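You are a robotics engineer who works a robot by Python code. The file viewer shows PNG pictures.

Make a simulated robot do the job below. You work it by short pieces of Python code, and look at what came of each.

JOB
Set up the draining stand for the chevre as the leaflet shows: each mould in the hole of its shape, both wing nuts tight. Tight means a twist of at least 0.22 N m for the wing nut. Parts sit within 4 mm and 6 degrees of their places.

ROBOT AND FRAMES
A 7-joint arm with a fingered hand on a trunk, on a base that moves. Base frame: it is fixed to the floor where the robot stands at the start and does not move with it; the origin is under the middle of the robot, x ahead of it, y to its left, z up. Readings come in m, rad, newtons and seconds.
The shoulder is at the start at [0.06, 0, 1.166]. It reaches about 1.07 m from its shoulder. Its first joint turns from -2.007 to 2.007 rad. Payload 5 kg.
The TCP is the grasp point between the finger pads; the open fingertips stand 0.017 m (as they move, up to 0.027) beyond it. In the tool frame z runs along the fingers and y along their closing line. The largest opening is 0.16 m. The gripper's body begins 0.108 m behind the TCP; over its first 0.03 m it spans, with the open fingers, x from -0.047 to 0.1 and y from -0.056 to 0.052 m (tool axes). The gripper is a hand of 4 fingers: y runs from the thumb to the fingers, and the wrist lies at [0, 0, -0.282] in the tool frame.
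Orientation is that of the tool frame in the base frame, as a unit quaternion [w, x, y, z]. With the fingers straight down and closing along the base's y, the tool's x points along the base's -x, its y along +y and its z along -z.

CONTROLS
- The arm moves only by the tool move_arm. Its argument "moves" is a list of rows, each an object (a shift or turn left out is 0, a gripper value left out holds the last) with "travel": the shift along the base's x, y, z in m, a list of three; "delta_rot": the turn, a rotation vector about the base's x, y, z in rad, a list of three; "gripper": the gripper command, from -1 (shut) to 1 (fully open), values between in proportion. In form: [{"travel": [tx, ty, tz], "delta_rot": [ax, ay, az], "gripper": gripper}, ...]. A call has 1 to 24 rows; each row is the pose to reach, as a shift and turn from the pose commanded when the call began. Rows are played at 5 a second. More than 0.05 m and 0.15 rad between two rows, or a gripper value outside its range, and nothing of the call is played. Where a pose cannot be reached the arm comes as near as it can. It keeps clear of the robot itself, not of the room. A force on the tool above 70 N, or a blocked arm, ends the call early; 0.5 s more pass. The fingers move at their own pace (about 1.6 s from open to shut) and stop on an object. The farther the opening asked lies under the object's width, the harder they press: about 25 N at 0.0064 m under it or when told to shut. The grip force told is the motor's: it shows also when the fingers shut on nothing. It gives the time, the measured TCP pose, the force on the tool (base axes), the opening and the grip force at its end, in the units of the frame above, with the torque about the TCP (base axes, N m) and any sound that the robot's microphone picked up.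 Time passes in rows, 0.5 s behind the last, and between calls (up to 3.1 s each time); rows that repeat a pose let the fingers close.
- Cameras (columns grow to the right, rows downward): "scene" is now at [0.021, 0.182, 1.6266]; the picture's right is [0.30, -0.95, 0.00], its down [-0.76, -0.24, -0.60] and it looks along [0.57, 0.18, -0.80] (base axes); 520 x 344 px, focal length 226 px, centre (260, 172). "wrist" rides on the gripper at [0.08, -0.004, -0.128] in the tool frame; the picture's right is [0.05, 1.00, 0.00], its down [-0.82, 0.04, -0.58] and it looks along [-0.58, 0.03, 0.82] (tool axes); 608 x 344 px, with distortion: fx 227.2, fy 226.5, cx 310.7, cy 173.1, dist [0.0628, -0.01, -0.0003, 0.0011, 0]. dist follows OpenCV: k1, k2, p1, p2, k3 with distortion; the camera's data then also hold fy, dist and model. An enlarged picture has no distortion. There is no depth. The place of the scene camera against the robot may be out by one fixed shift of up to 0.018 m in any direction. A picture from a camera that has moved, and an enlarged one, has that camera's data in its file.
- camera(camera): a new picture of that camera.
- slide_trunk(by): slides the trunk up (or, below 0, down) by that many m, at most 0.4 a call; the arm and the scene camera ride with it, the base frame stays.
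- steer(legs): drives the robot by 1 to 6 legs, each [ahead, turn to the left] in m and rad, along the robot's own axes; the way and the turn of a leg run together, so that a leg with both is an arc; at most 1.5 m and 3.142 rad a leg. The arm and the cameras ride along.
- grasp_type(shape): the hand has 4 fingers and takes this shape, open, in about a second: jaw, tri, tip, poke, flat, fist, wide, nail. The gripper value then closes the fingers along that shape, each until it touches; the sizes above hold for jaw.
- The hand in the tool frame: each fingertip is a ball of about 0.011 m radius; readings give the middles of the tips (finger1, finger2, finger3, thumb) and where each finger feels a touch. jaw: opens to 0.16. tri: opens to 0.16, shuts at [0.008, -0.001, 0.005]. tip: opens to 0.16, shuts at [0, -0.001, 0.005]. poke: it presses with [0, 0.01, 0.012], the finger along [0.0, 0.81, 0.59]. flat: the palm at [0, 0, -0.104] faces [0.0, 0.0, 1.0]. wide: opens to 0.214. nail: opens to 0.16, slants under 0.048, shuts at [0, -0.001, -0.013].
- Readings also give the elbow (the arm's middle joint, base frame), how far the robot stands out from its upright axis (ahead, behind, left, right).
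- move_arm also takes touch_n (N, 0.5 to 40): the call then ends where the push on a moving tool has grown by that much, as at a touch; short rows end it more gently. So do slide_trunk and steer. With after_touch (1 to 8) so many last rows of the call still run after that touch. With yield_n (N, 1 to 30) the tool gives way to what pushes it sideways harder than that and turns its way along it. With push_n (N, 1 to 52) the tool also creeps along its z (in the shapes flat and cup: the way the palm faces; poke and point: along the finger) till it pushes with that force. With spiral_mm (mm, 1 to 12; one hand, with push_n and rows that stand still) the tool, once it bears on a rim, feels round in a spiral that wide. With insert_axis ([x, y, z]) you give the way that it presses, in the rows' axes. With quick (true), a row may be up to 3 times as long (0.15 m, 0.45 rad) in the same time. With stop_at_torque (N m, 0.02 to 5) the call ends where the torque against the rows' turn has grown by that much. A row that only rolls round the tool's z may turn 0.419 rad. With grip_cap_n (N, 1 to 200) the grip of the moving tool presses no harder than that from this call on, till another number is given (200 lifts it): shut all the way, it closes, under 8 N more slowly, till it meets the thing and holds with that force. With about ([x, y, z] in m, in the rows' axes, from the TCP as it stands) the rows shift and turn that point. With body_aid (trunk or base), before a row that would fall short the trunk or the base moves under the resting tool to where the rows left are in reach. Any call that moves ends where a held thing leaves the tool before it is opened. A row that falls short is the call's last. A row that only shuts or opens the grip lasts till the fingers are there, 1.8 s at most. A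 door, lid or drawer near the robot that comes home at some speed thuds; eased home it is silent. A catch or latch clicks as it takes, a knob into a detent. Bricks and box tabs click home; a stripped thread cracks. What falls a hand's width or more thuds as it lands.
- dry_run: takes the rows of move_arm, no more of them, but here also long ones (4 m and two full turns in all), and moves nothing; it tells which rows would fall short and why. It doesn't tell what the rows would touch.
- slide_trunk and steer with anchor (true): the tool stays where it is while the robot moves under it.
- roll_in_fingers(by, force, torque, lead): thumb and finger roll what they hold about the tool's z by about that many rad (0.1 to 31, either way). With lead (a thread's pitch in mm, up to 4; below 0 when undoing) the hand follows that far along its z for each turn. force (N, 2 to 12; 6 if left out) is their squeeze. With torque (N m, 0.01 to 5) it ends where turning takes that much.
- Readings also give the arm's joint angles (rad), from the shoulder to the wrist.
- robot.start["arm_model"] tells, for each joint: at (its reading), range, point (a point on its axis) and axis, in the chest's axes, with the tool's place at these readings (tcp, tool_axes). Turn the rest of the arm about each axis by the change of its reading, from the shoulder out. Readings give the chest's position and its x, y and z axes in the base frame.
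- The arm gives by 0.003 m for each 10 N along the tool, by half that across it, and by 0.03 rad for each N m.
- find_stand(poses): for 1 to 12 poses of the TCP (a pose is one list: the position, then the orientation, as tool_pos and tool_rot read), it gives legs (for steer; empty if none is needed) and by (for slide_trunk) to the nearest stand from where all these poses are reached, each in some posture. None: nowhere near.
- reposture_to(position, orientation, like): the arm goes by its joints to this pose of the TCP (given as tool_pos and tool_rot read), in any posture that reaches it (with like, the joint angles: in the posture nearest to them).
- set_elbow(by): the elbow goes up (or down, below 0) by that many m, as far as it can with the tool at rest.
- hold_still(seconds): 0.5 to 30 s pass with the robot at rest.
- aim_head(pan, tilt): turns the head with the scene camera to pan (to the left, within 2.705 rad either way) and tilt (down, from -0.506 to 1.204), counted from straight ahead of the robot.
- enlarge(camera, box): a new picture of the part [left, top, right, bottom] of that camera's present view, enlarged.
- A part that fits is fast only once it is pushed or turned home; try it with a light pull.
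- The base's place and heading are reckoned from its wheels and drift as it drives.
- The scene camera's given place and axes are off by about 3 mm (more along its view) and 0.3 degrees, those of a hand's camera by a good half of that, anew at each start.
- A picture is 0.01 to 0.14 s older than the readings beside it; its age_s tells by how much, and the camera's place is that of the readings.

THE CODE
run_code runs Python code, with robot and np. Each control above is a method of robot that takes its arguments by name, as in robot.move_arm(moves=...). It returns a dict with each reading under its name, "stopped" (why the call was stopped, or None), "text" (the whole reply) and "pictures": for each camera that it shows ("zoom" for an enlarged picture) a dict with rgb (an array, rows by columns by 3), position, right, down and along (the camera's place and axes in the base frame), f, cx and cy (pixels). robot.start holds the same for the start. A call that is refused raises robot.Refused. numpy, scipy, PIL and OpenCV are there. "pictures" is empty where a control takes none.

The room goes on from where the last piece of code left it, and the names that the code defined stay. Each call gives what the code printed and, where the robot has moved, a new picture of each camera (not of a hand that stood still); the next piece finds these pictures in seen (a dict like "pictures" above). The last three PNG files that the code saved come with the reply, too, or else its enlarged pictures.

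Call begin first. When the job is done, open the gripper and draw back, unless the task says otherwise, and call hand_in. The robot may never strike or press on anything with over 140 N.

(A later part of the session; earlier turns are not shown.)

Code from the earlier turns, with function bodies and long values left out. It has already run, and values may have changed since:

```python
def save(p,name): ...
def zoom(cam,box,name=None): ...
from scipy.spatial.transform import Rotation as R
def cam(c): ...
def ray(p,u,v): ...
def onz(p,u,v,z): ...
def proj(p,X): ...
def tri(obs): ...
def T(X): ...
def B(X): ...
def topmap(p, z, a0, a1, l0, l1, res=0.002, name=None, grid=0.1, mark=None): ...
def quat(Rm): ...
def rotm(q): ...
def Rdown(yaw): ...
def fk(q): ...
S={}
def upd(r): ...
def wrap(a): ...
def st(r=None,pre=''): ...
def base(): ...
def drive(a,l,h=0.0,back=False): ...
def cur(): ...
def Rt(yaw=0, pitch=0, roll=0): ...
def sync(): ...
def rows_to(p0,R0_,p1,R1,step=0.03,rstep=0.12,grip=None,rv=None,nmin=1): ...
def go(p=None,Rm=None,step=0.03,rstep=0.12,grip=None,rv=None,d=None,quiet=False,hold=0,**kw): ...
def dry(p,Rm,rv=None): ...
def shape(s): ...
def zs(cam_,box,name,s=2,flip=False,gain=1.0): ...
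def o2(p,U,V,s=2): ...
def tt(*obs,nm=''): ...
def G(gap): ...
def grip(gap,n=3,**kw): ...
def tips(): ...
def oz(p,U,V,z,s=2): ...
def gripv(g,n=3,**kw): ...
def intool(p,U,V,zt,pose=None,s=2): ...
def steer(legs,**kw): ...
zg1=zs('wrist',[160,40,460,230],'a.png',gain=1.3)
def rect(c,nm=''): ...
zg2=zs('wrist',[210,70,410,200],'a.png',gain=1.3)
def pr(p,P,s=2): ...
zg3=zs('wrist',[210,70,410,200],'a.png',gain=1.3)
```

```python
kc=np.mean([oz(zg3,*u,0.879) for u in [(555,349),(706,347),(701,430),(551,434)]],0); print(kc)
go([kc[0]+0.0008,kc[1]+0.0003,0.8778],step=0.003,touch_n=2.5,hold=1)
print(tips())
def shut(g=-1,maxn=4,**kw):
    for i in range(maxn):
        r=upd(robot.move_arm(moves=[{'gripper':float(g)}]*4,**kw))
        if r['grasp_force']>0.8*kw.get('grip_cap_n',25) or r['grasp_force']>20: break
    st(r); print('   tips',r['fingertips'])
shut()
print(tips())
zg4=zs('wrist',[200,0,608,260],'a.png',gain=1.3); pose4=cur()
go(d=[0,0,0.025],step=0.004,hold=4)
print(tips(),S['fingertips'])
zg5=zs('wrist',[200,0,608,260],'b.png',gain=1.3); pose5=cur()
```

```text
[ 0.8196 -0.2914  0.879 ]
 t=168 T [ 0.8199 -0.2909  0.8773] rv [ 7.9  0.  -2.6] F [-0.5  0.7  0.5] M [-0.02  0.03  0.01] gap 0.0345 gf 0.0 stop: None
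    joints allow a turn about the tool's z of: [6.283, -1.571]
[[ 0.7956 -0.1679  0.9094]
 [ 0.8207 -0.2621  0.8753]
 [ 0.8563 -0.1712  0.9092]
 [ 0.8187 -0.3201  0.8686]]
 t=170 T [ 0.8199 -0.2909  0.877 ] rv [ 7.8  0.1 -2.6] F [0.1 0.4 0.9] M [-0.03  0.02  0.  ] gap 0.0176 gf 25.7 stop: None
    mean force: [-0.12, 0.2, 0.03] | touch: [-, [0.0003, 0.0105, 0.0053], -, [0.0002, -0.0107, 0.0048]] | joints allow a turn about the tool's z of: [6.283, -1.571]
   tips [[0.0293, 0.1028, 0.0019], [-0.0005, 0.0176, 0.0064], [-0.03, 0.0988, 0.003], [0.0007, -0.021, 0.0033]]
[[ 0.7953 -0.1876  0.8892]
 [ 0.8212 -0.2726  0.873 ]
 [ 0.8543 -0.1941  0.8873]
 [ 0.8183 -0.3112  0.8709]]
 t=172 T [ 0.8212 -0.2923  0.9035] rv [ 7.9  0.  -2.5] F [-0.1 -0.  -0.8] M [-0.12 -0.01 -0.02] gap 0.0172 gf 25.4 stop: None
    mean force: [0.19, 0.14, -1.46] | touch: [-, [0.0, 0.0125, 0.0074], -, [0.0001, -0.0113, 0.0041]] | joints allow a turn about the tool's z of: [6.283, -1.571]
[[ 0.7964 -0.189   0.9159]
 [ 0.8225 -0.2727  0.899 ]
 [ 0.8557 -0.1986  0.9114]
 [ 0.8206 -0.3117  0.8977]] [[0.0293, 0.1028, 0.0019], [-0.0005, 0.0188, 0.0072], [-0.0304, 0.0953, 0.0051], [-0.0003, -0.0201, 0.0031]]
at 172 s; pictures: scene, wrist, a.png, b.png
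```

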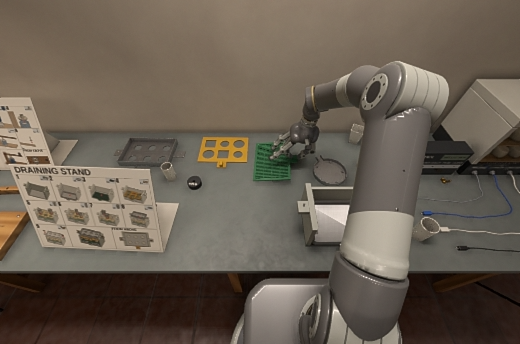

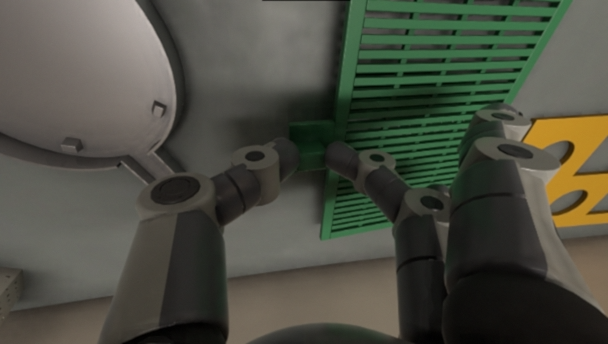

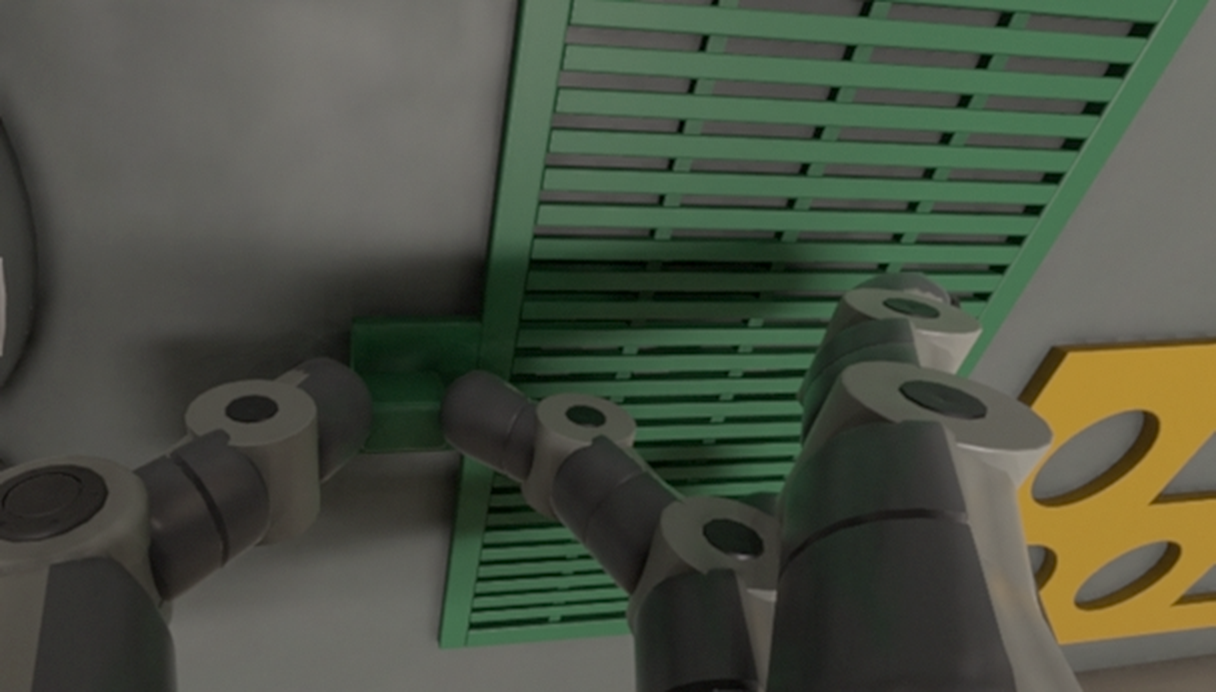

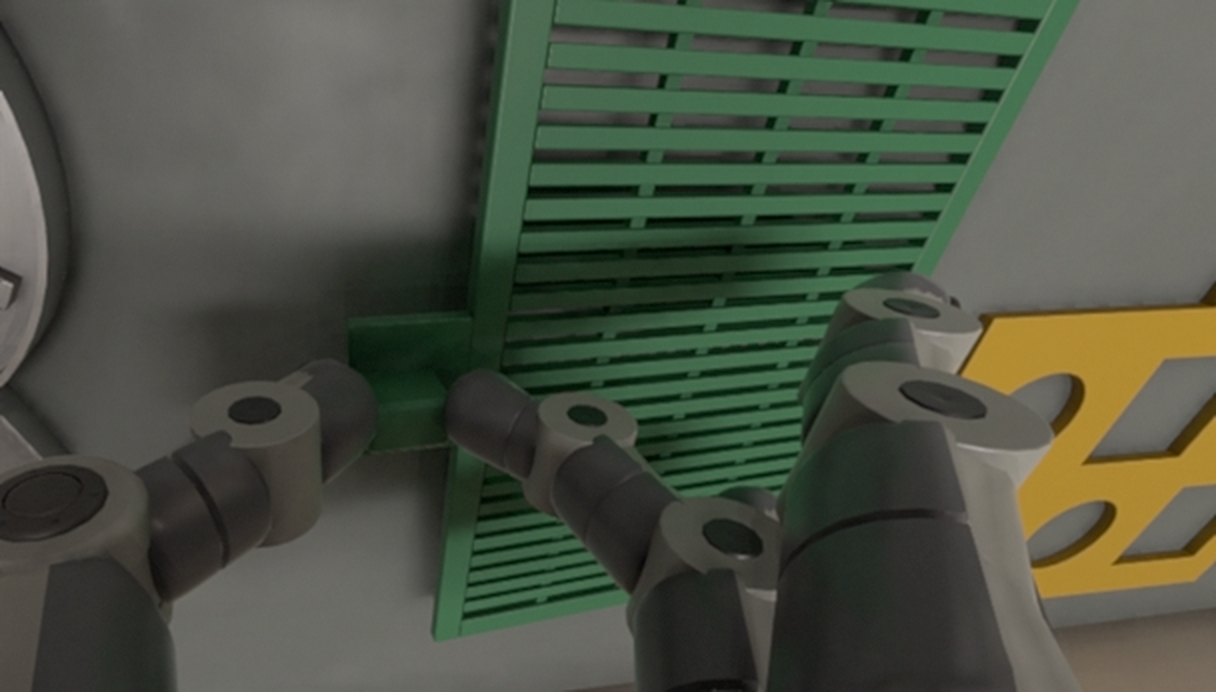

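```python
for z in (0.861,0.865,0.87,0.875,0.88):
    print(z,oz(zg4,1195,12,z),oz(zg4,975,350,z),'|',oz(zg5,1070,12,z),oz(zg5,945,245,z))
upd(robot.hold_still(seconds=3)); st()
zg6=zs('wrist',[200,0,608,260],'b.png',gain=1.3)
```

```text
0.861 [ 0.7361 -0.1157  0.861 ] [ 0.8167 -0.1215  0.861 ] | [ 0.7375 -0.1179  0.861 ] [ 0.7954 -0.1204  0.861 ]
0.865 [ 0.7361 -0.1211  0.865 ] [ 0.8145 -0.1267  0.865 ] | [ 0.7375 -0.1225  0.865 ] [ 0.794  -0.1249  0.865 ]
0.87 [ 0.7362 -0.1279  0.87  ] [ 0.8118 -0.1333  0.87  ] | [ 0.7376 -0.1282  0.87  ] [ 0.7924 -0.1305  0.87  ]
0.875 [ 0.7363 -0.1347  0.875 ] [ 0.809  -0.1399  0.875 ] | [ 0.7376 -0.1339  0.875 ] [ 0.7907 -0.1362  0.875 ]
0.88 [ 0.7364 -0.1415  0.88  ] [ 0.8063 -0.1464  0.88  ] | [ 0.7377 -0.1396  0.88  ] [ 0.789  -0.1418  0.88  ]
 t=175 T [ 0.8211 -0.2922  0.9034] rv [ 7.9  0.  -2.6] F [ 0.9 -0.1 -1.5] M [-0.07 -0.04  0.01] gap 0.0172 gf 25.3 stop: None
    mean force: [-0.1, 0.07, -1.46] | touch: [-, [-0.0001, 0.0114, 0.0063], -, [0.0002, -0.011, 0.0049]]
at 175 s; pictures: scene, wrist, b.png
```

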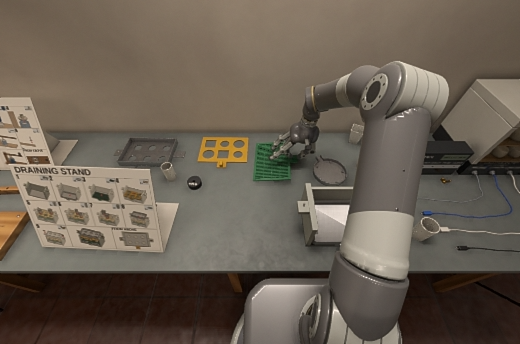

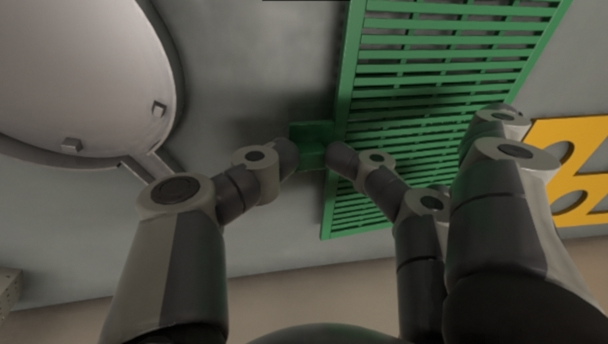

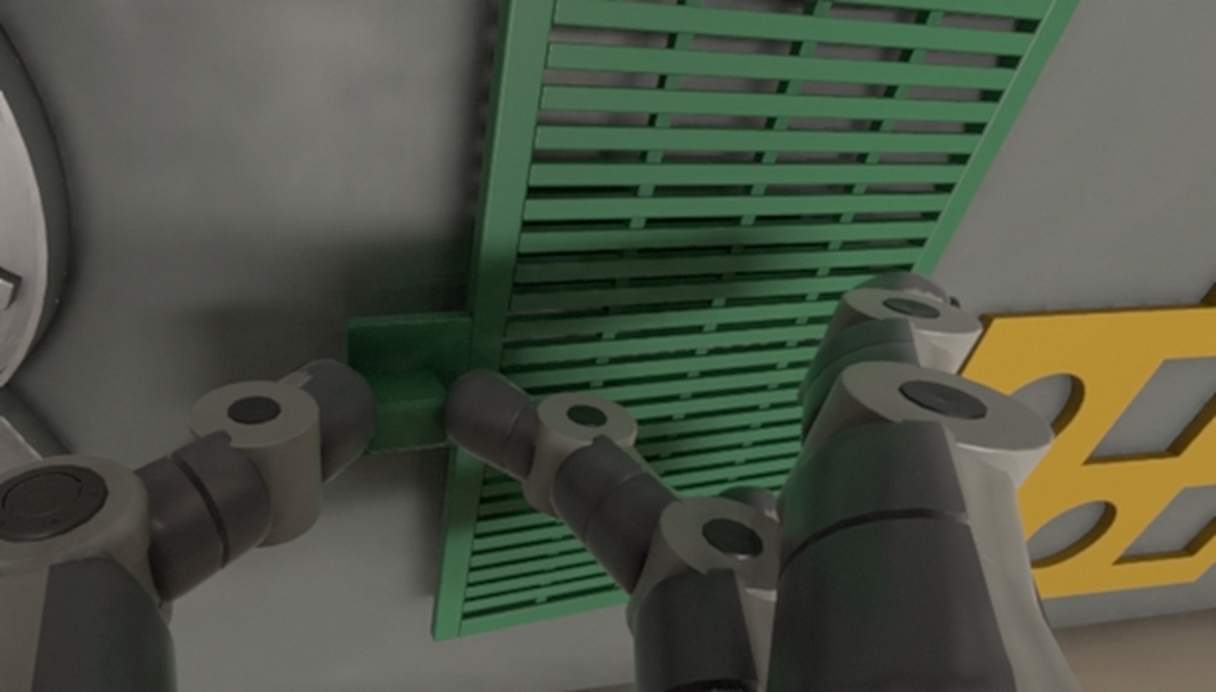

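```python
def meanFM(n=8):
    F=[];M=[]
    for i in range(n):
        r=upd(robot.hold_still(seconds=0.5)); F.append(T(r['force']));M.append(T(r['moment']))
    return np.mean(F,0),np.mean(M,0)
go(Rm=Rt(-2.5,0,13),rstep=0.02,hold=3)
zg6=zs('wrist',[200,0,608,260],'a.png',gain=1.3)
go(Rm=Rt(-2.5,0,18),rstep=0.02,hold=3)
zg7=zs('wrist',[200,0,608,260],'b.png',gain=1.3)
print(meanFM(3),S['fingertips'])
```

```text
t=177 T [ 0.8201 -0.2917  0.9031] rv [13.  -0.  -2.6] F [ 0.8  0.2 -0.4] M [-0.14  0.02  0.02] gap 0.017 gf 25.3 stop: None
    mean force: [-0.13, -0.17, -1.34] | touch: [-, [0.0002, 0.011, 0.0085], -, [-0.0005, -0.011, 0.006]] | joints allow a turn about the tool's z of: [6.283, -1.396]
 t=178 T [ 0.8204 -0.292   0.9036] rv [18.6 -0.1 -2.4] F [-0.2  0.1  0.7] M [0.17 0.04 0.04] gap 0.0129 gf 24.9 stop: None
    mean force: [-0.09, -0.33, 0.39] | touch: [-, [-0.0008, 0.009, 0.016], -, [-0.0001, -0.0087, 0.0071]] | joints allow a turn about the tool's z of: [6.283, -1.396]
(array([ 0.3899, -0.6898,  0.7667]), array([ 0.1864, -0.0112,  0.0233])) [[0.0293, 0.1028, 0.0019], [-0.0001, 0.0124, 0.0049], [-0.0304, 0.0953, 0.0051], [-0.0004, -0.0179, 0.003]]
at 180 s; pictures: scene, wrist, a.png, b.png
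```

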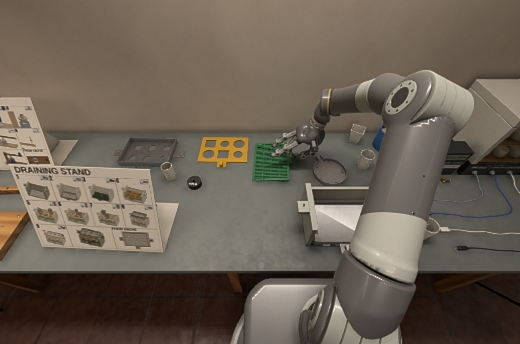

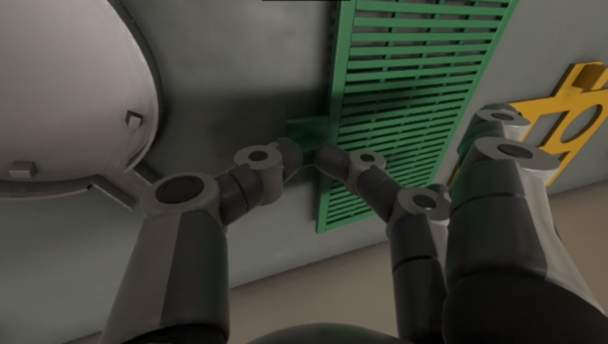

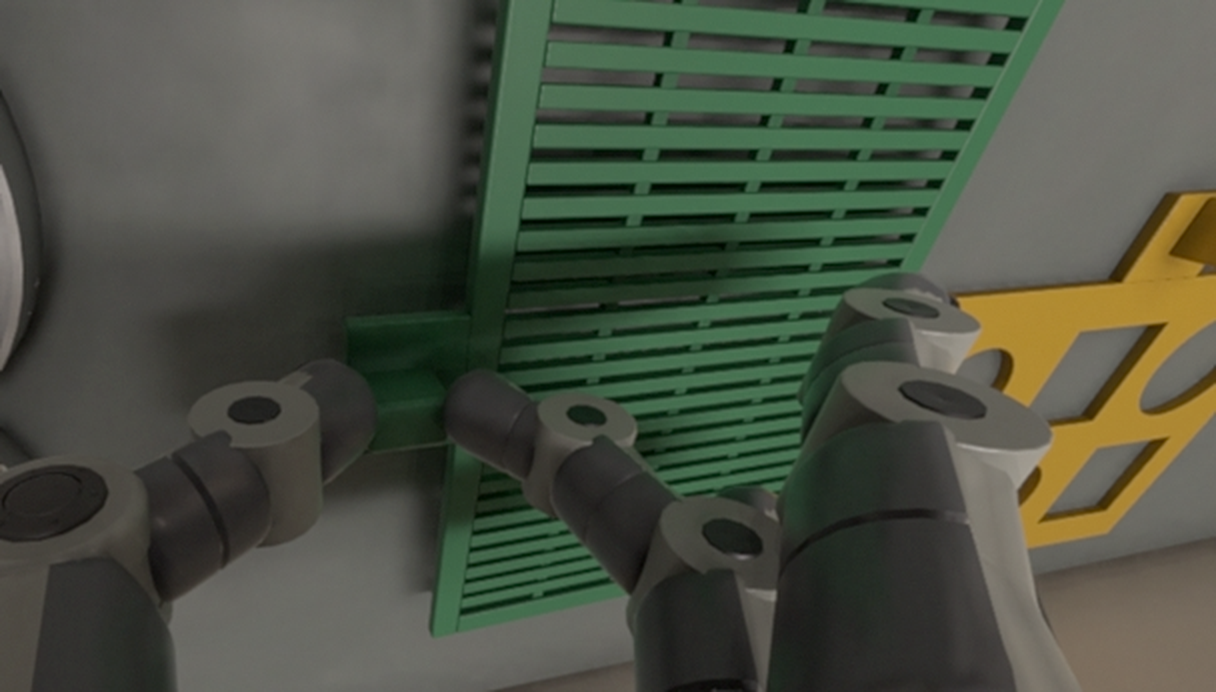

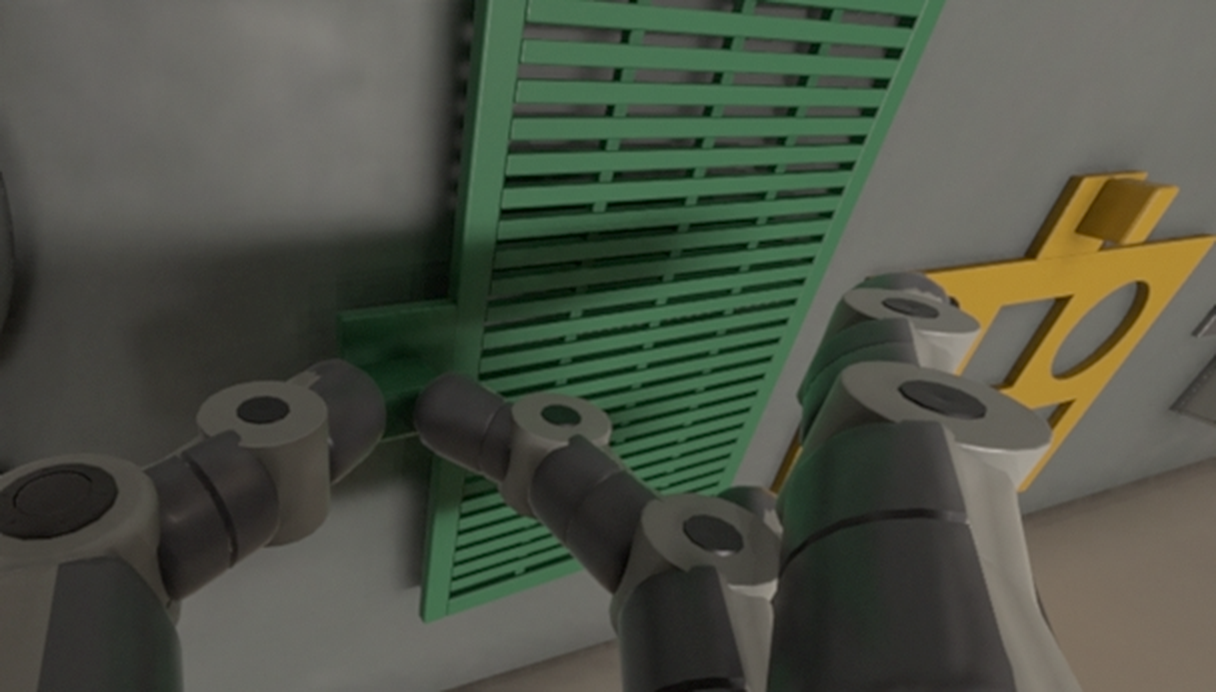

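```python
go([0.8205,-0.2925,0.882],Rt(-2.5,0,11),step=0.002,touch_n=3)
print(tips())
grip(0.036,n=2)
go([0.8205,-0.2925,0.90],Rt(-2.5,0,11),step=0.01,hold=2)
print(tips())
zg3=zs('wrist',[210,70,410,200],'a.png',gain=1.5)
zS=zs('scene',[240,130,327,187],'b.png',gain=1.2)
```

```text
t=182 T [ 0.8204 -0.2936  0.8882] rv [13.2 -0.3 -2.5] F [-0.6 -0.   1.5] M [-0.01 -0.01  0.01] gap 0.0072 gf 24.4 stop: stopped in row 10: the held thing left the tool; the commanded pose is now the measured one
    joints allow a turn about the tool's z of: [6.283, -1.396] | stopped in row 10: the held thing left the tool; the commanded pose is now the measured one
[[ 0.7955 -0.1918  0.9097]
 [ 0.821  -0.2871  0.8864]
 [ 0.8549 -0.201   0.9049]
 [ 0.8195 -0.3041  0.8848]]
 t=184 T [ 0.8207 -0.2925  0.8861] rv [13.2 -0.3 -2.5] F [-0.2  0.  -0.5] M [-0.04  0.03  0.  ] gap 0.0362 gf 0.1 stop: None
    mean force: [0.23, -0.3, 0.65] | joints allow a turn about the tool's z of: [6.283, -1.396]
   tips [[0.0296, 0.1237, -0.0143], [-0.0007, 0.0286, 0.0068], [-0.0302, 0.1236, -0.0143], [-0.0001, -0.0315, 0.0038]]
 t=185 T [ 0.8211 -0.292   0.8995] rv [10.8 -0.6 -2.5] F [-0.2  0.2  0.1] M [-0.03  0.03 -0.03] gap 0.0362 gf 0.0 stop: None
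    mean force: [0.41, 0.22, 0.38] | joints allow a turn about the tool's z of: [6.283, -1.571]
[[ 0.7963 -0.1723  0.9374]
 [ 0.8231 -0.2627  0.8982]
 [ 0.8562 -0.1747  0.937 ]
 [ 0.82   -0.3222  0.8898]]
at 185 s; pictures: scene, wrist, a.png, b.png
```

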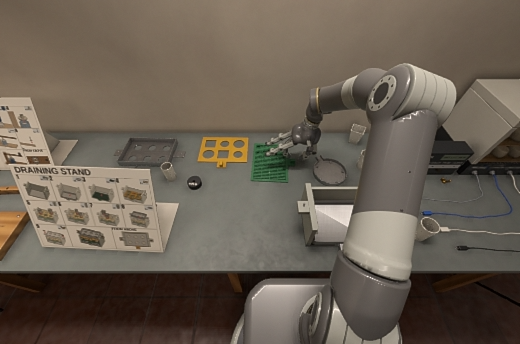

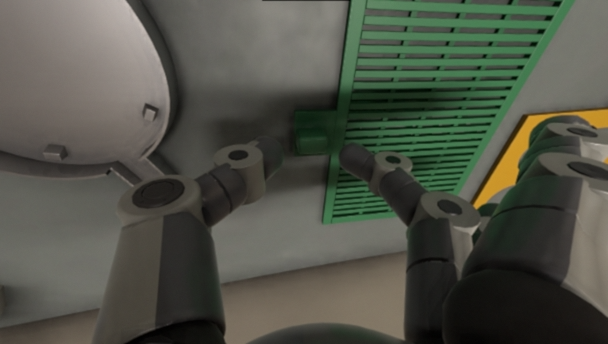

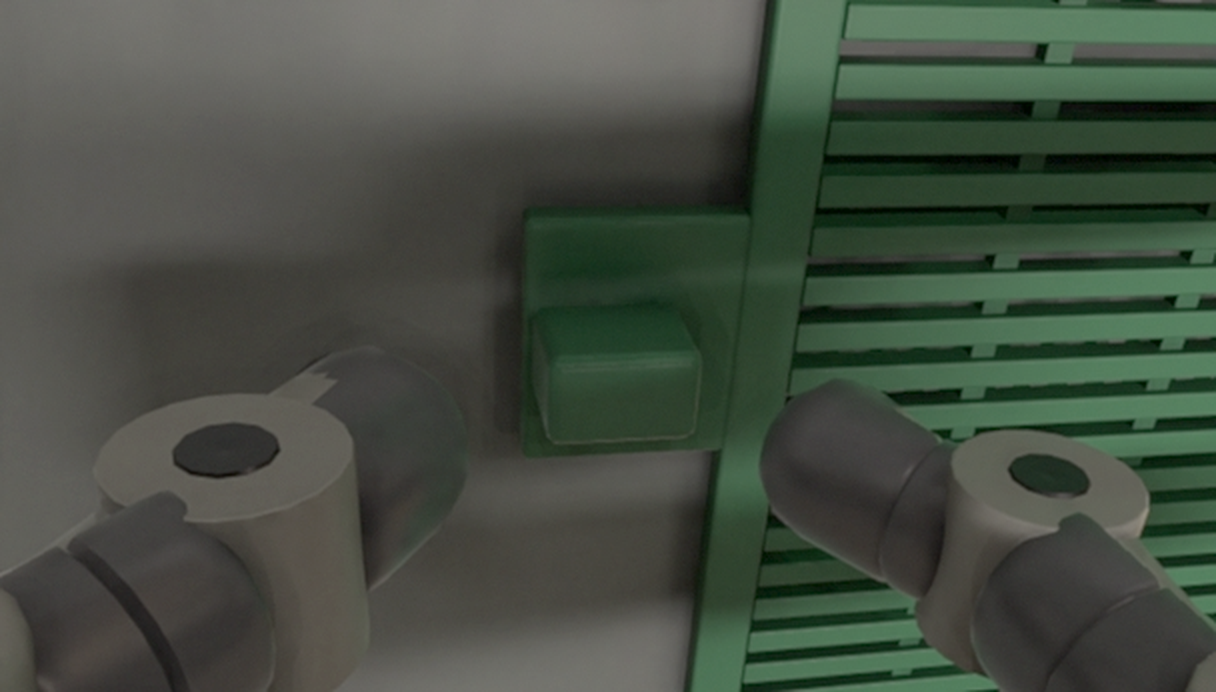

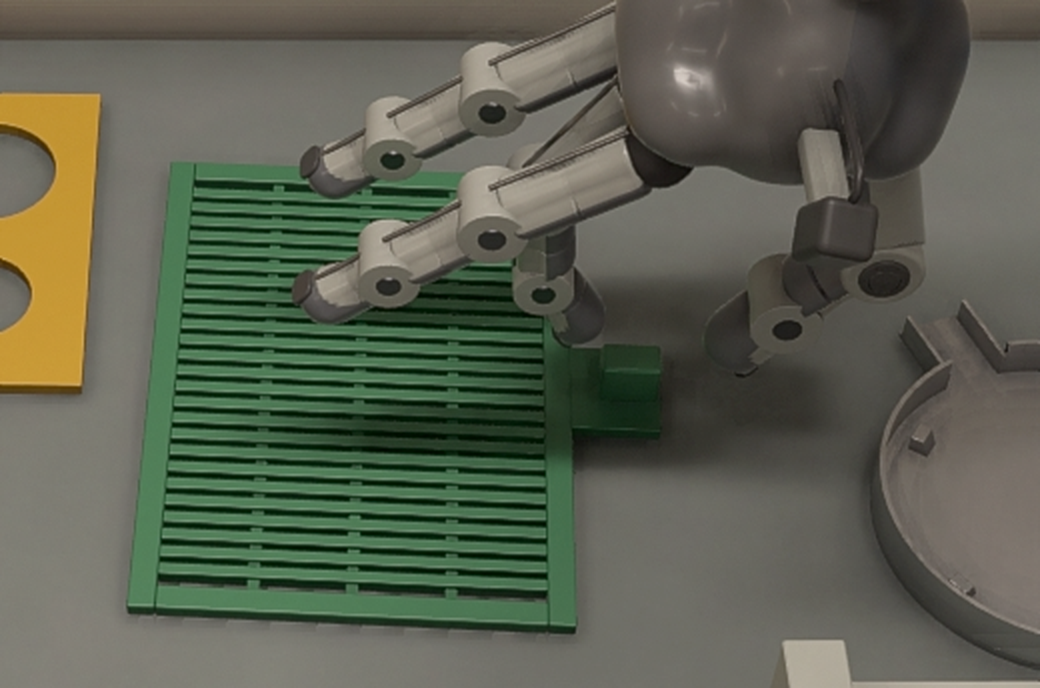

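```python
kc=np.mean([oz(zg3,*u,0.879) for u in [(553,361),(701,357),(695,437),(547,444)]],0); print(kc)
def touchpts():
    import re
    m=re.search(r'touch: (\[.*\])',S['text'])
    if not m: return None
    L=eval(m.group(1).replace('-,','None,').replace('-]','None]'))
    p,Rm=cur(); return [None if x is None else np.array(x)@Rm.T+p for x in L]
def probe(p,zlow,up):
    go(p,step=0.02,quiet=True)
    go([p[0],p[1],zlow],step=0.0012,touch_n=2.0,hold=0,quiet=True)
    print(S['stopped'] and 'touch', T(S['force']), tips()[[1,3]], touchpts())
    go([p[0],p[1],up],step=0.02,quiet=True)
go([0.8205,-0.2925,0.91],Rt(-2.5,0,0))
# finger over the knob
probe([kc[0],kc[1]-0.029,0.904],0.888,0.91)
# finger over the mat, thumb beyond
probe([kc[0],kc[1],0.886],0.870,0.91)
# finger over bench
probe([kc[0]-0.05,kc[1]-0.03,0.884],0.866,0.91)
```

```text
[ 0.8201 -0.2885  0.879 ]
 t=186 T [ 0.8194 -0.2925  0.9101] rv [-0.3 -0.1 -2.3] F [ 0.9 -0.2 -0.1] M [ 0.01 -0.01 -0.01] gap 0.0362 gf 0.1 stop: None
    joints allow a turn about the tool's z of: [6.109, -1.571]
touch [-0.6403 -0.0043 -0.1   ] [[ 0.823  -0.2867  0.8857]
 [ 0.82   -0.3467  0.889 ]] [None, array([ 0.8238, -0.2889,  0.8733]), None, None]
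touch [ 0.2852 -0.6072  1.2   ] [[ 0.8215 -0.2613  0.8688]
 [ 0.8191 -0.3215  0.8713]] [None, array([ 0.8205, -0.2622,  0.8558]), None, None]
touch [0.4048 0.1901 0.4   ] [[ 0.7699 -0.2889  0.8626]
 [ 0.7674 -0.3488  0.8648]] [None, array([ 0.7677, -0.2905,  0.8492]), None, None]
at 200 s; pictures: scene, wrist
```

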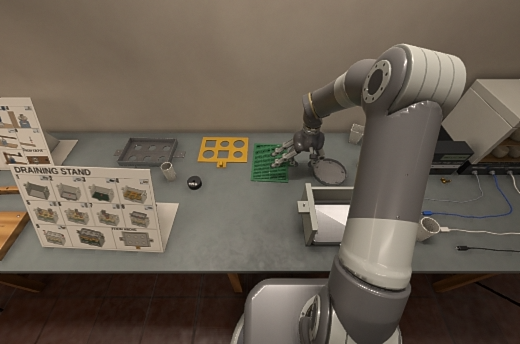

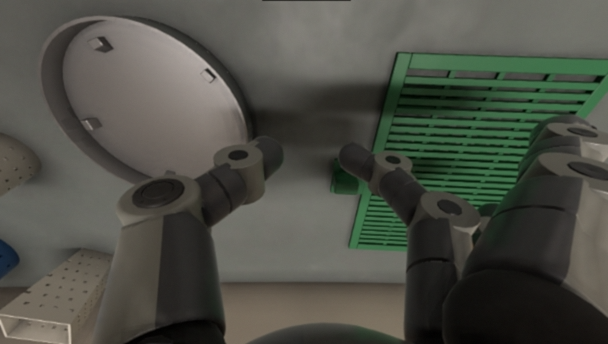

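```python
grip(0.029,n=2)
go([0.8205,-0.289,0.895],Rt(-2.5,0,11),step=0.015,hold=2)
zg3=zs('wrist',[210,70,410,200],'a.png',gain=1.5)
print(tips())
```

```text
t=201 T [ 0.7696 -0.3202  0.9119] rv [-0.3 -0.1 -2.3] F [0.  0.2 0.3] M [-0.04  0.02 -0.02] gap 0.0279 gf 0.0 stop: None
    mean force: [0.24, 0.23, -0.14] | joints allow a turn about the tool's z of: [6.283, -1.571]
   tips [[0.0294, 0.1232, -0.0145], [0.0001, 0.0236, 0.0066], [-0.0302, 0.1236, -0.0143], [-0.0004, -0.0268, 0.0036]]
 t=203 T [ 0.8213 -0.2883  0.8963] rv [10.8 -0.2 -2.3] F [ 0.1 -0.8  0.4] M [-0.03 -0.07  0.  ] gap 0.0287 gf 0.2 stop: None
    mean force: [0.35, 0.35, 0.22] | joints allow a turn about the tool's z of: [6.283, -1.571]
[[ 0.7966 -0.1671  0.9346]
 [ 0.8219 -0.2643  0.8948]
 [ 0.8562 -0.1699  0.9341]
 [ 0.8194 -0.3143  0.8872]]
at 203 s; pictures: scene, wrist, a.png
```

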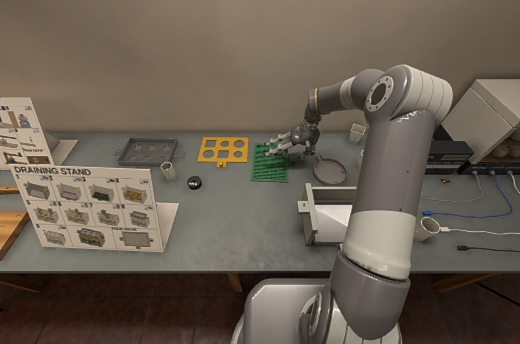

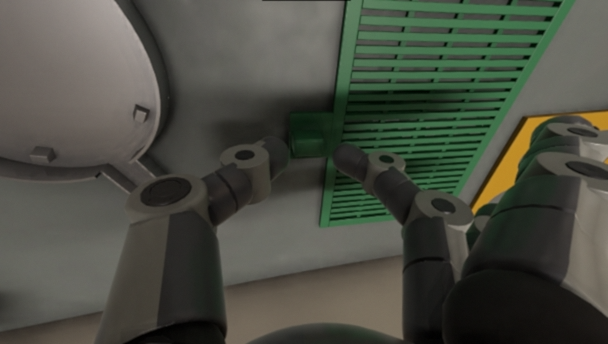

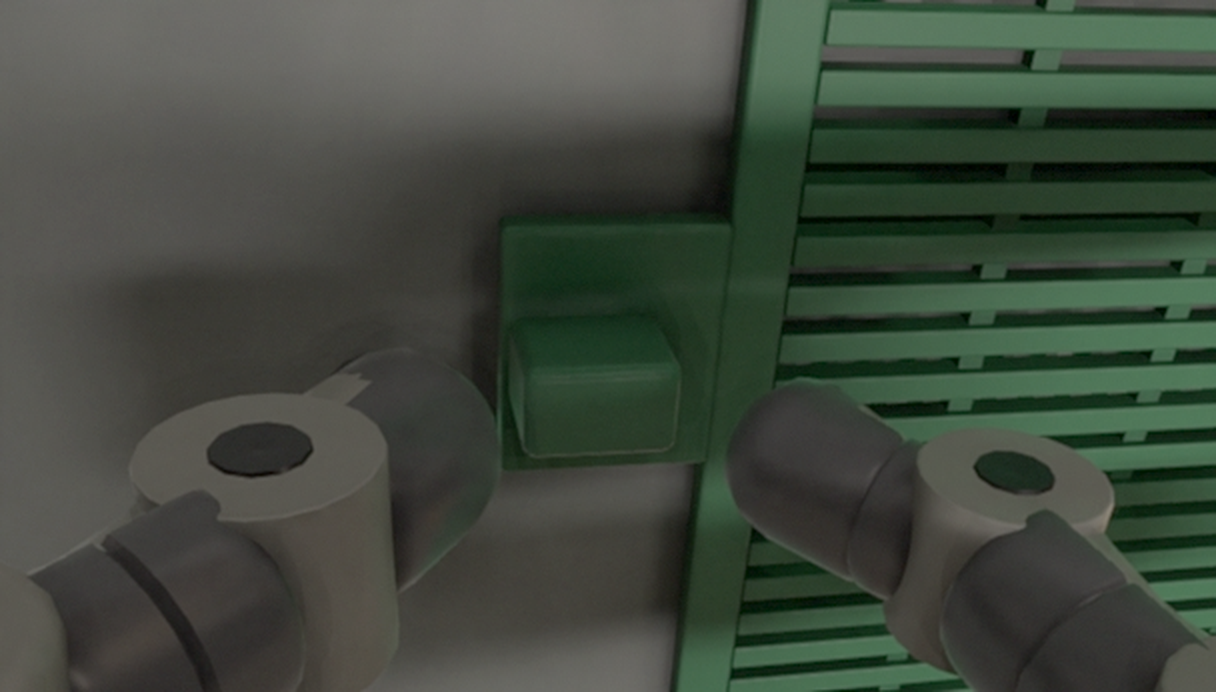

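```python
kc=np.mean([oz(zg3,*u,0.8735) for u in [(528,377),(682,370),(675,450),(524,457)]],0); print(kc)
go([kc[0]+0.0008,kc[1]+0.0008,0.879],step=0.004,touch_n=2.5)
go([kc[0]+0.0008,kc[1]+0.0008,0.868],step=0.001,touch_n=2.0)
print(tips(),touchpts())
shut()
print(tips(),touchpts())
zg4=zs('wrist',[200,0,608,260],'a.png',gain=1.3); pose4=cur()
go(d=[0,0,0.02],step=0.004,hold=4)
print(tips(),S['fingertips'])
zg5=zs('wrist',[200,0,608,260],'b.png',gain=1.3); pose5=cur()
upd(robot.hold_still(seconds=5)); st()
zg6=zs('wrist',[200,0,608,260],'c.png',gain=1.3)
```

```text
[ 0.8242 -0.2856  0.8735]
 t=204 T [ 0.8266 -0.2859  0.8801] rv [11.  -0.2 -2.5] F [-1.2 -0.1 -0.2] M [-0.02  0.    0.  ] gap 0.0287 gf 0.1 stop: None
    joints allow a turn about the tool's z of: [6.283, -1.571]
 t=206 T [ 0.8263 -0.2861  0.8736] rv [10.9 -0.1 -2.3] F [-0.1 -0.4  0.4] M [-0.03  0.05 -0.01] gap 0.029 gf 0.2 stop: stopped in row 9: the force on the tool changed by as much as was asked; the commanded pose now lies on the row's line, as far along as the tool got
    touch: [-, -, -, [0.0011, -0.0298, 0.0196]] | joints allow a turn about the tool's z of: [6.283, -1.571] | stopped in row 9: the force on the tool changed by as much as was asked; the commanded pose now lies on the row's line, as far along as the tool got
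[[ 0.8016 -0.1649  0.912 ]
 [ 0.8269 -0.2621  0.8721]
 [ 0.8612 -0.1677  0.9114]
 [ 0.8243 -0.3121  0.8645]] [None, None, None, array([ 0.8241, -0.3116,  0.8487])]
 t=208 T [ 0.827  -0.2862  0.8729] rv [10.8 -0.1 -2.3] F [ 0.5 -1.2  0.1] M [-0.06  0.02  0.07] gap 0.0191 gf 24.6 stop: None
    mean force: [-0.15, 0.04, 0.15] | touch: [-, [-0.0006, 0.0095, 0.004], -, [-0.0001, -0.012, 0.0049]] | joints allow a turn about the tool's z of: [6.283, -1.571]
   tips [[0.0291, 0.1015, 0.002], [-0.0004, 0.0171, 0.0059], [-0.0302, 0.098, 0.0038], [-0.0001, -0.0222, 0.0028]]
[[ 0.802  -0.185   0.89  ]
 [ 0.8281 -0.2683  0.8703]
 [ 0.8612 -0.1905  0.8874]
 [ 0.8262 -0.3074  0.866 ]] [None, array([ 0.828 , -0.2761,  0.8707]), None, array([ 0.8266, -0.297 ,  0.8658])]
 t=210 T [ 0.8262 -0.2853  0.8928] rv [11.  -0.2 -2.5] F [-0.  -0.9 -1.2] M [-0.11  0.01  0.01] gap 0.0191 gf 24.9 stop: None
    mean force: [-0.04, -0.14, -1.42] | touch: [-, [-0.0001, 0.0104, 0.0047], -, [-0.0003, -0.0115, 0.005]] | joints allow a turn about the tool's z of: [6.283, -1.571]
[[ 0.8007 -0.1888  0.9075]
 [ 0.8273 -0.2674  0.8903]
 [ 0.8603 -0.1921  0.9074]
 [ 0.8254 -0.3065  0.8858]] [[0.0296, 0.0963, 0.0038], [-0.0004, 0.0171, 0.0059], [-0.0301, 0.0956, 0.0037], [-0.0001, -0.0222, 0.0028]]
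 t=215 T [ 0.8262 -0.2853  0.8928] rv [11.  -0.2 -2.5] F [ 0.2  0.5 -1.2] M [-0.15  0.    0.03] gap 0.0191 gf 24.3 stop: None
    mean force: [0.01, 0.11, -1.59] | touch: [-, [-0.0008, 0.0106, 0.0046], -, [-0.0002, -0.0122, 0.0046]]
at 215 s; pictures: scene, wrist, a.png, b.png, c.png
```

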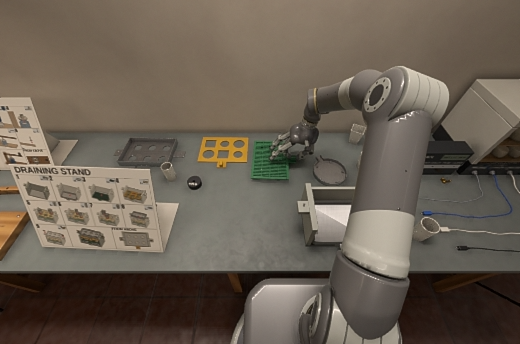

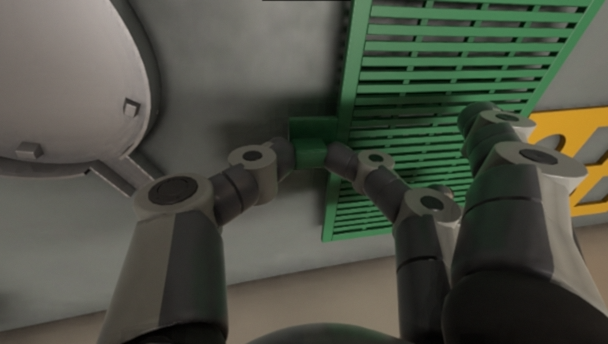

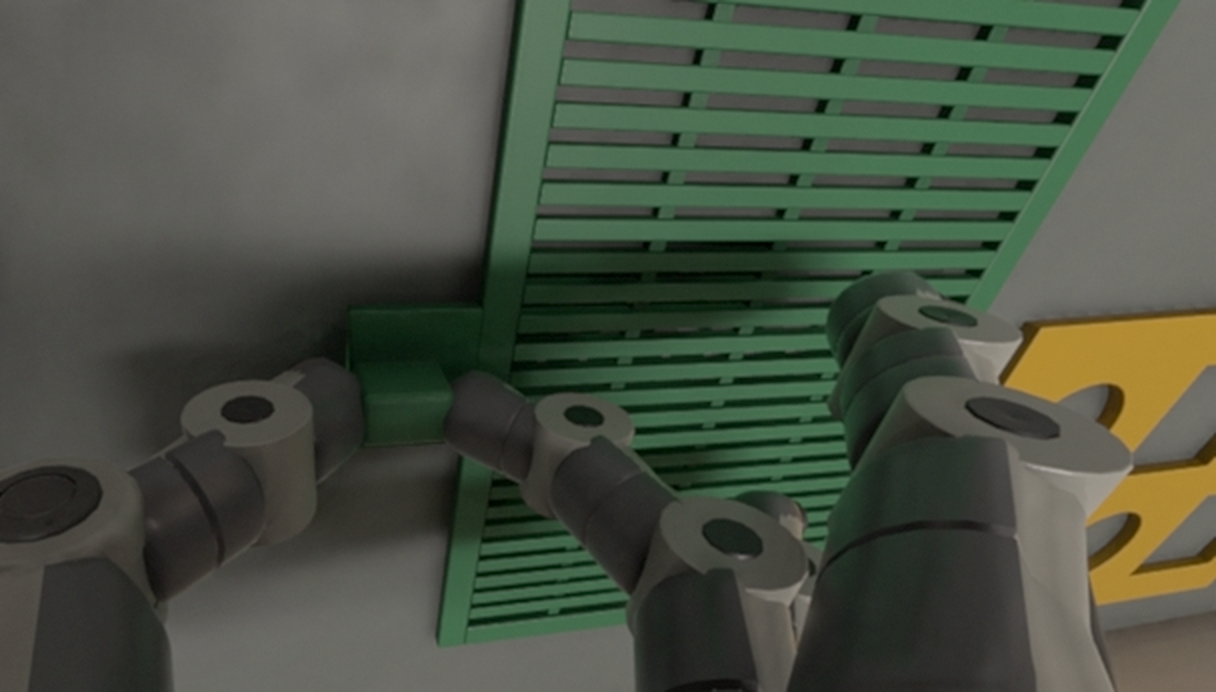

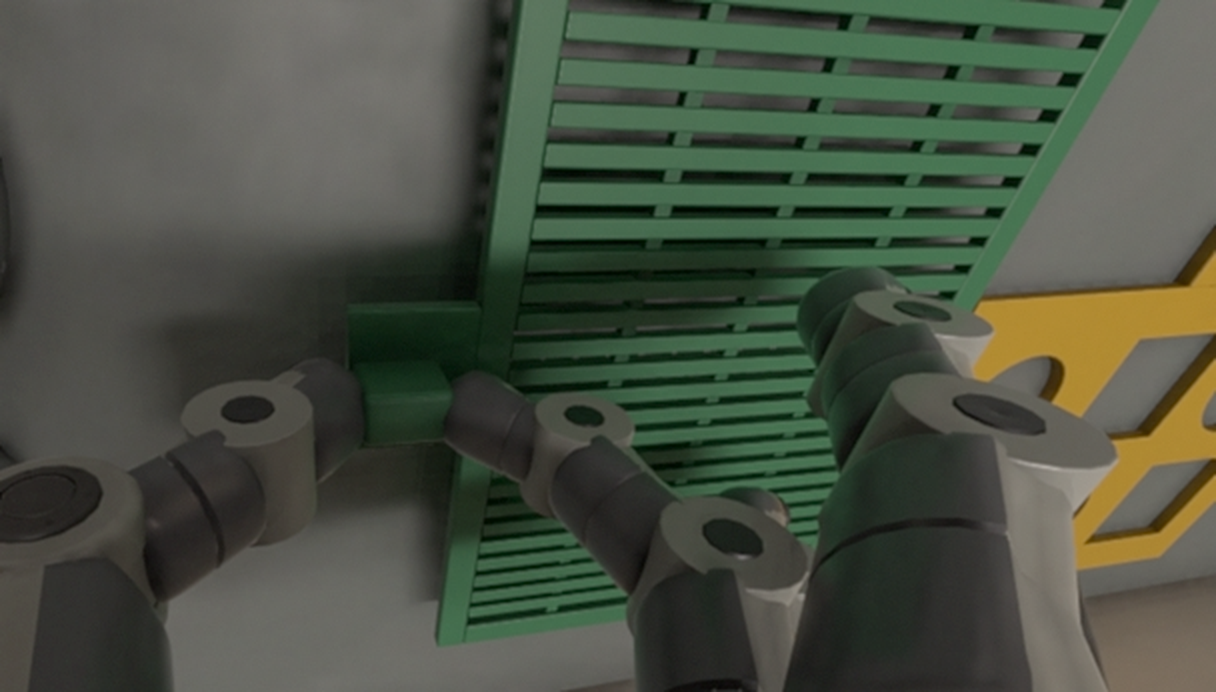

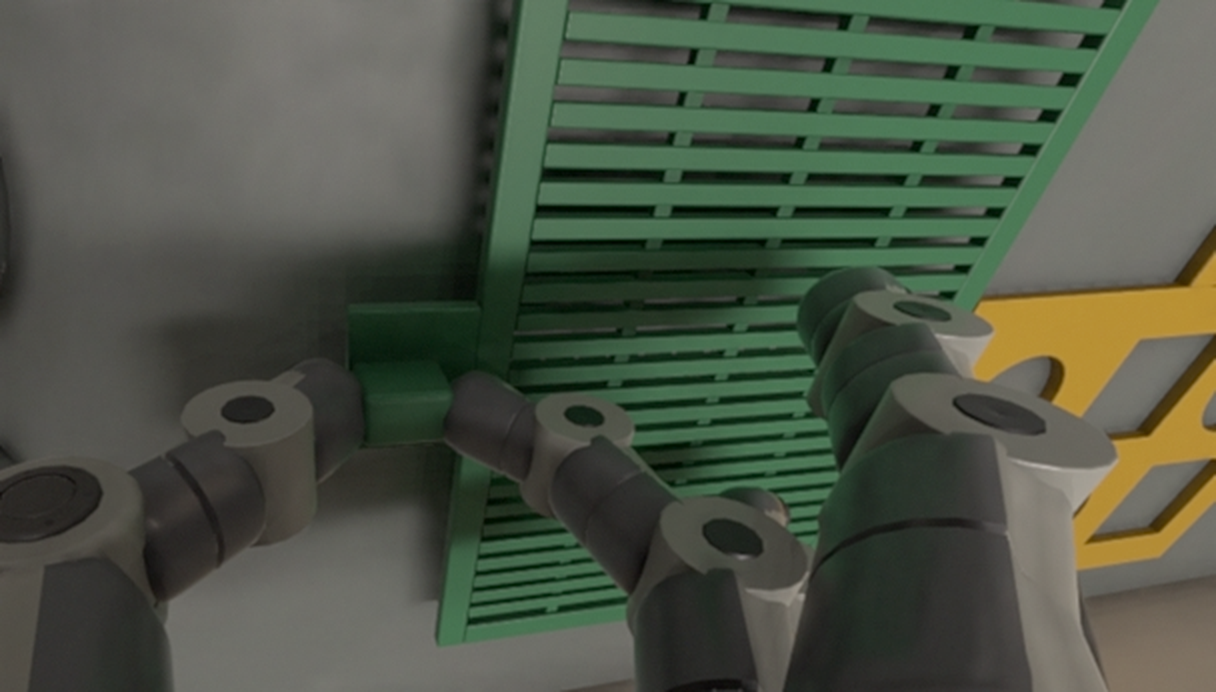

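```python
from scipy.optimize import least_squares
for z in (0.854,0.856):
    c=[oz(zg1,*u,z) for u in [(529,25),(1023,80),(845,594),(508,570)]]; rect(c,z)
def fitpose(obs,p0,R0_,prior=None):
    """obs: list of (pic,U,V,P) or (pic,U,V,P,dir) in model coordinates; returns origin, R in the table frame"""
    def res(x):
        Rm=R.from_rotvec(x[3:]).as_matrix()@R0_; p=p0+x[:3]; out=[]
        for o in obs:
            oo,d=ray(*o2(*o[:3])); oo=T(oo); d=T(d); P=p+Rm@np.array(o[3],float)
            if len(o)==4: out+=list(np.cross(P-oo,d))
            else:
                n=np.cross(d,Rm@np.array(o[4],float)); out.append((P-oo)@n/np.linalg.norm(n))
        if prior is not None: out+=list(x*np.array(prior))
        return np.array(out)
    s=least_squares(res,np.zeros(6)); x=s.x
    Rm=R.from_rotvec(x[3:]).as_matrix()@R0_
    print('fit',p0+x[:3],'rv',np.round(np.degrees(x[3:]),2),'rms mm',round(1000*np.sqrt(np.mean(s.fun**2)),2))
    return p0+x[:3],Rm
W2=0.1105;DP=0.158
def Rz(d): return R.from_rotvec([0,0,np.radians(d)]).as_matrix()
def gobs(z,tabo,tabi,far,fe,be):
    return [(z,*tabo,(-0.032,0.02,0)),(z,*tabi,(0,0.02,0)),(z,*far,(0,-W2,0)),(z,*fe,(0,0,0),(0,1,0))]+[(z,*b,(DP,0,0),(0,1,0)) for b in be]
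pa,Ra=fitpose(gobs(zg4,(352,309),(484,309),(439,645),(520,5),[(1180,2),(992,302)]),np.array([0.825,-0.265,0.856]),Rz(90))
pb,Rb=fitpose(gobs(zg6,(351,305),(479,305),(438,643),(517,5),[(1157,2),(976,302)]),np.array([0.825,-0.265,0.876]),Rz(90))
pc,Rc=cur()
print('in tool',Rc.T@(pb-pc),pose4[1].T@(pa-pose4[0]))
```

```text
0.854 centre [ 0.8272 -0.1949  0.854 ] sides [0.1588, 0.2239, 0.1596, 0.2245] angles [-2.62, -2.51, -2.39, -2.72]
0.856 centre [ 0.8262 -0.1952  0.856 ] sides [0.1577, 0.2223, 0.1585, 0.223] angles [-2.62, -2.51, -2.39, -2.72]
fit [ 0.8237 -0.2653  0.8578] rv [-0.41  0.31 -2.44] rms mm 0.22
fit [ 0.8237 -0.2663  0.8775] rv [-0.77 -0.31 -2.54] rms mm 0.19
in tool [0.0032 0.0155 0.0186] [0.0042 0.0176 0.0188]
at 215 s; pictures: none, as the robot has not moved
```

```python
HP=Rc.T@(pb-pc); HR=Rc.T@Rb   # plate in tool
go([0.81,-0.26,0.915],step=0.01,quiet=True)
go([0.72,-0.09,0.92],step=0.018,quiet=True)
go([0.55,-0.08,0.92],step=0.018)
go(Rm=Rt(-89.5,0,11),rstep=0.07)
steer([[-0.26,0.0]])
print(S['fingertips'],S['joint angles'])
zg7=zs('wrist',[200,0,608,260],'a.png',gain=1.3)
```

```text
t=222 T [ 0.5496 -0.0789  0.9207] rv [11.2 -0.4 -2.5] F [-0.9  1.  -0.7] M [-0.18 -0.05  0.01] gap 0.019 gf 25.1 stop: None
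    touch: [-, [0.0003, 0.0105, 0.0038], -, [0.0002, -0.0121, 0.0054]] | joints allow a turn about the tool's z of: [6.283, -2.618]
 t=226 T [ 0.5492 -0.0796  0.9196] rv [  8.8  -8.7 -89.7] F [-0.5  0.5 -2.1] M [0.04 0.13 0.  ] gap 0.019 gf 25.2 stop: None
    touch: [-, [0.0002, 0.0105, 0.0041], -, [0.0003, -0.012, 0.0056]] | joints allow a turn about the tool's z of: [4.014, -4.363]
 t=228 T [ 0.2868 -0.0794  0.9196] rv [  8.8  -8.7 -89.7] F [ 0.5 -0.5 -1.6] M [-0.02  0.13  0.03] gap 0.019 gf 25.0 stop: None
    touch: [-, [0.0004, 0.0097, 0.0038], -, [0.0002, -0.0122, 0.0053]]
base (array([-0.1277, -0.2989]), 0.0019999999999997797)
[[0.0296, 0.0945, 0.0034], [-0.0004, 0.0171, 0.0059], [-0.0301, 0.0956, 0.0037], [-0.0002, -0.0208, 0.0038]] [-0.838, 0.305, -0.237, 2.349, -0.225, 0.389, 0.639]
at 228 s; pictures: scene, wrist, a.png
```

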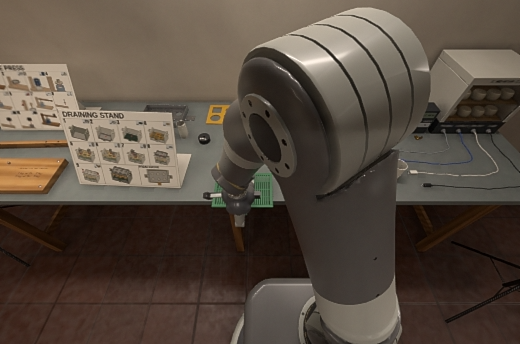

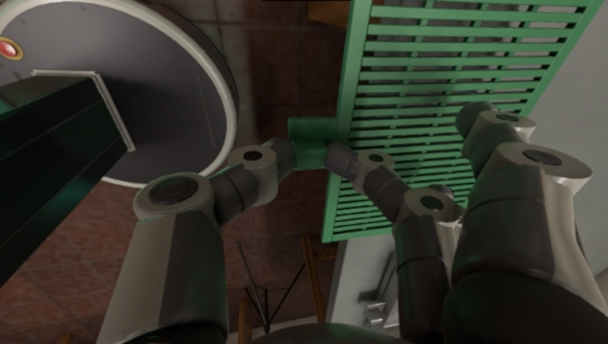

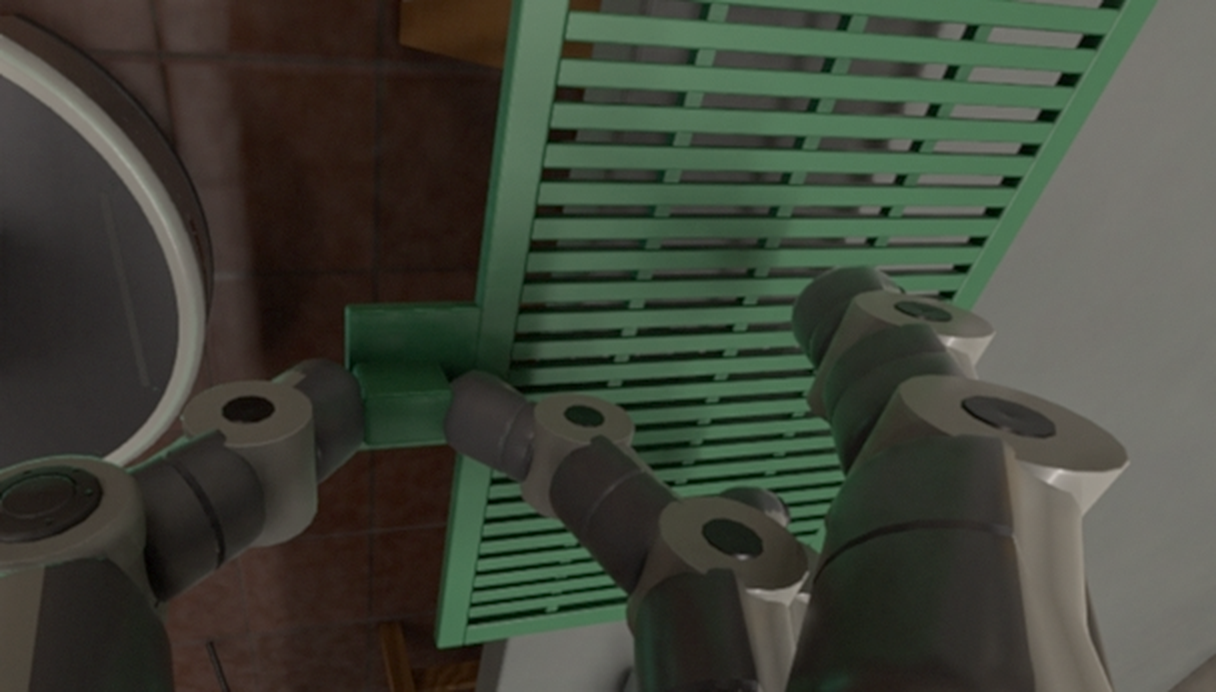

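```python
go([0.24,-0.09,0.925],step=0.015,quiet=True)
go([0.24,-0.4305,0.925],Rt(-89.5,0,11),step=0.018,hold=2); print(S['joint angles'])
zS=zs('scene',[280,125,390,198],'a.png',gain=1.2)
zg7=zs('wrist',[280,130,608,344],'b.png',gain=1.3)
pc,Rc=cur(); print(pc+Rc@HP, np.degrees(R.from_matrix(Rc@HR).as_rotvec()))
```

```text
! off by [0.0005 0.2789 0.0024] [-0.3004  0.0148 -0.3876]
 t=231 T [ 0.2405 -0.1516  0.9274] rv [  8.4  -8.8 -89.6] F [-0.3  0.6 -1.7] M [-0.01  0.11  0.  ] gap 0.0187 gf 24.5 stop: None
    touch: [-, [0.0003, 0.0096, 0.0041], -, [-0.0003, -0.0116, 0.0054]] | out of reach, approached as far as the arm can: row 4 (row 4: joint 4 at its end (1 is at the shoulder); short by 0.01 m and 0.0 rad) | joints allow a turn about the tool's z of: [4.363, -4.363]
[-0.808, 0.15, -0.309, 2.56, -0.269, 0.321, 0.606]
[ 0.2592 -0.1484  0.912 ] [-0.6914  0.7822  0.0198]
at 231 s; pictures: scene, wrist, a.png, b.png
```

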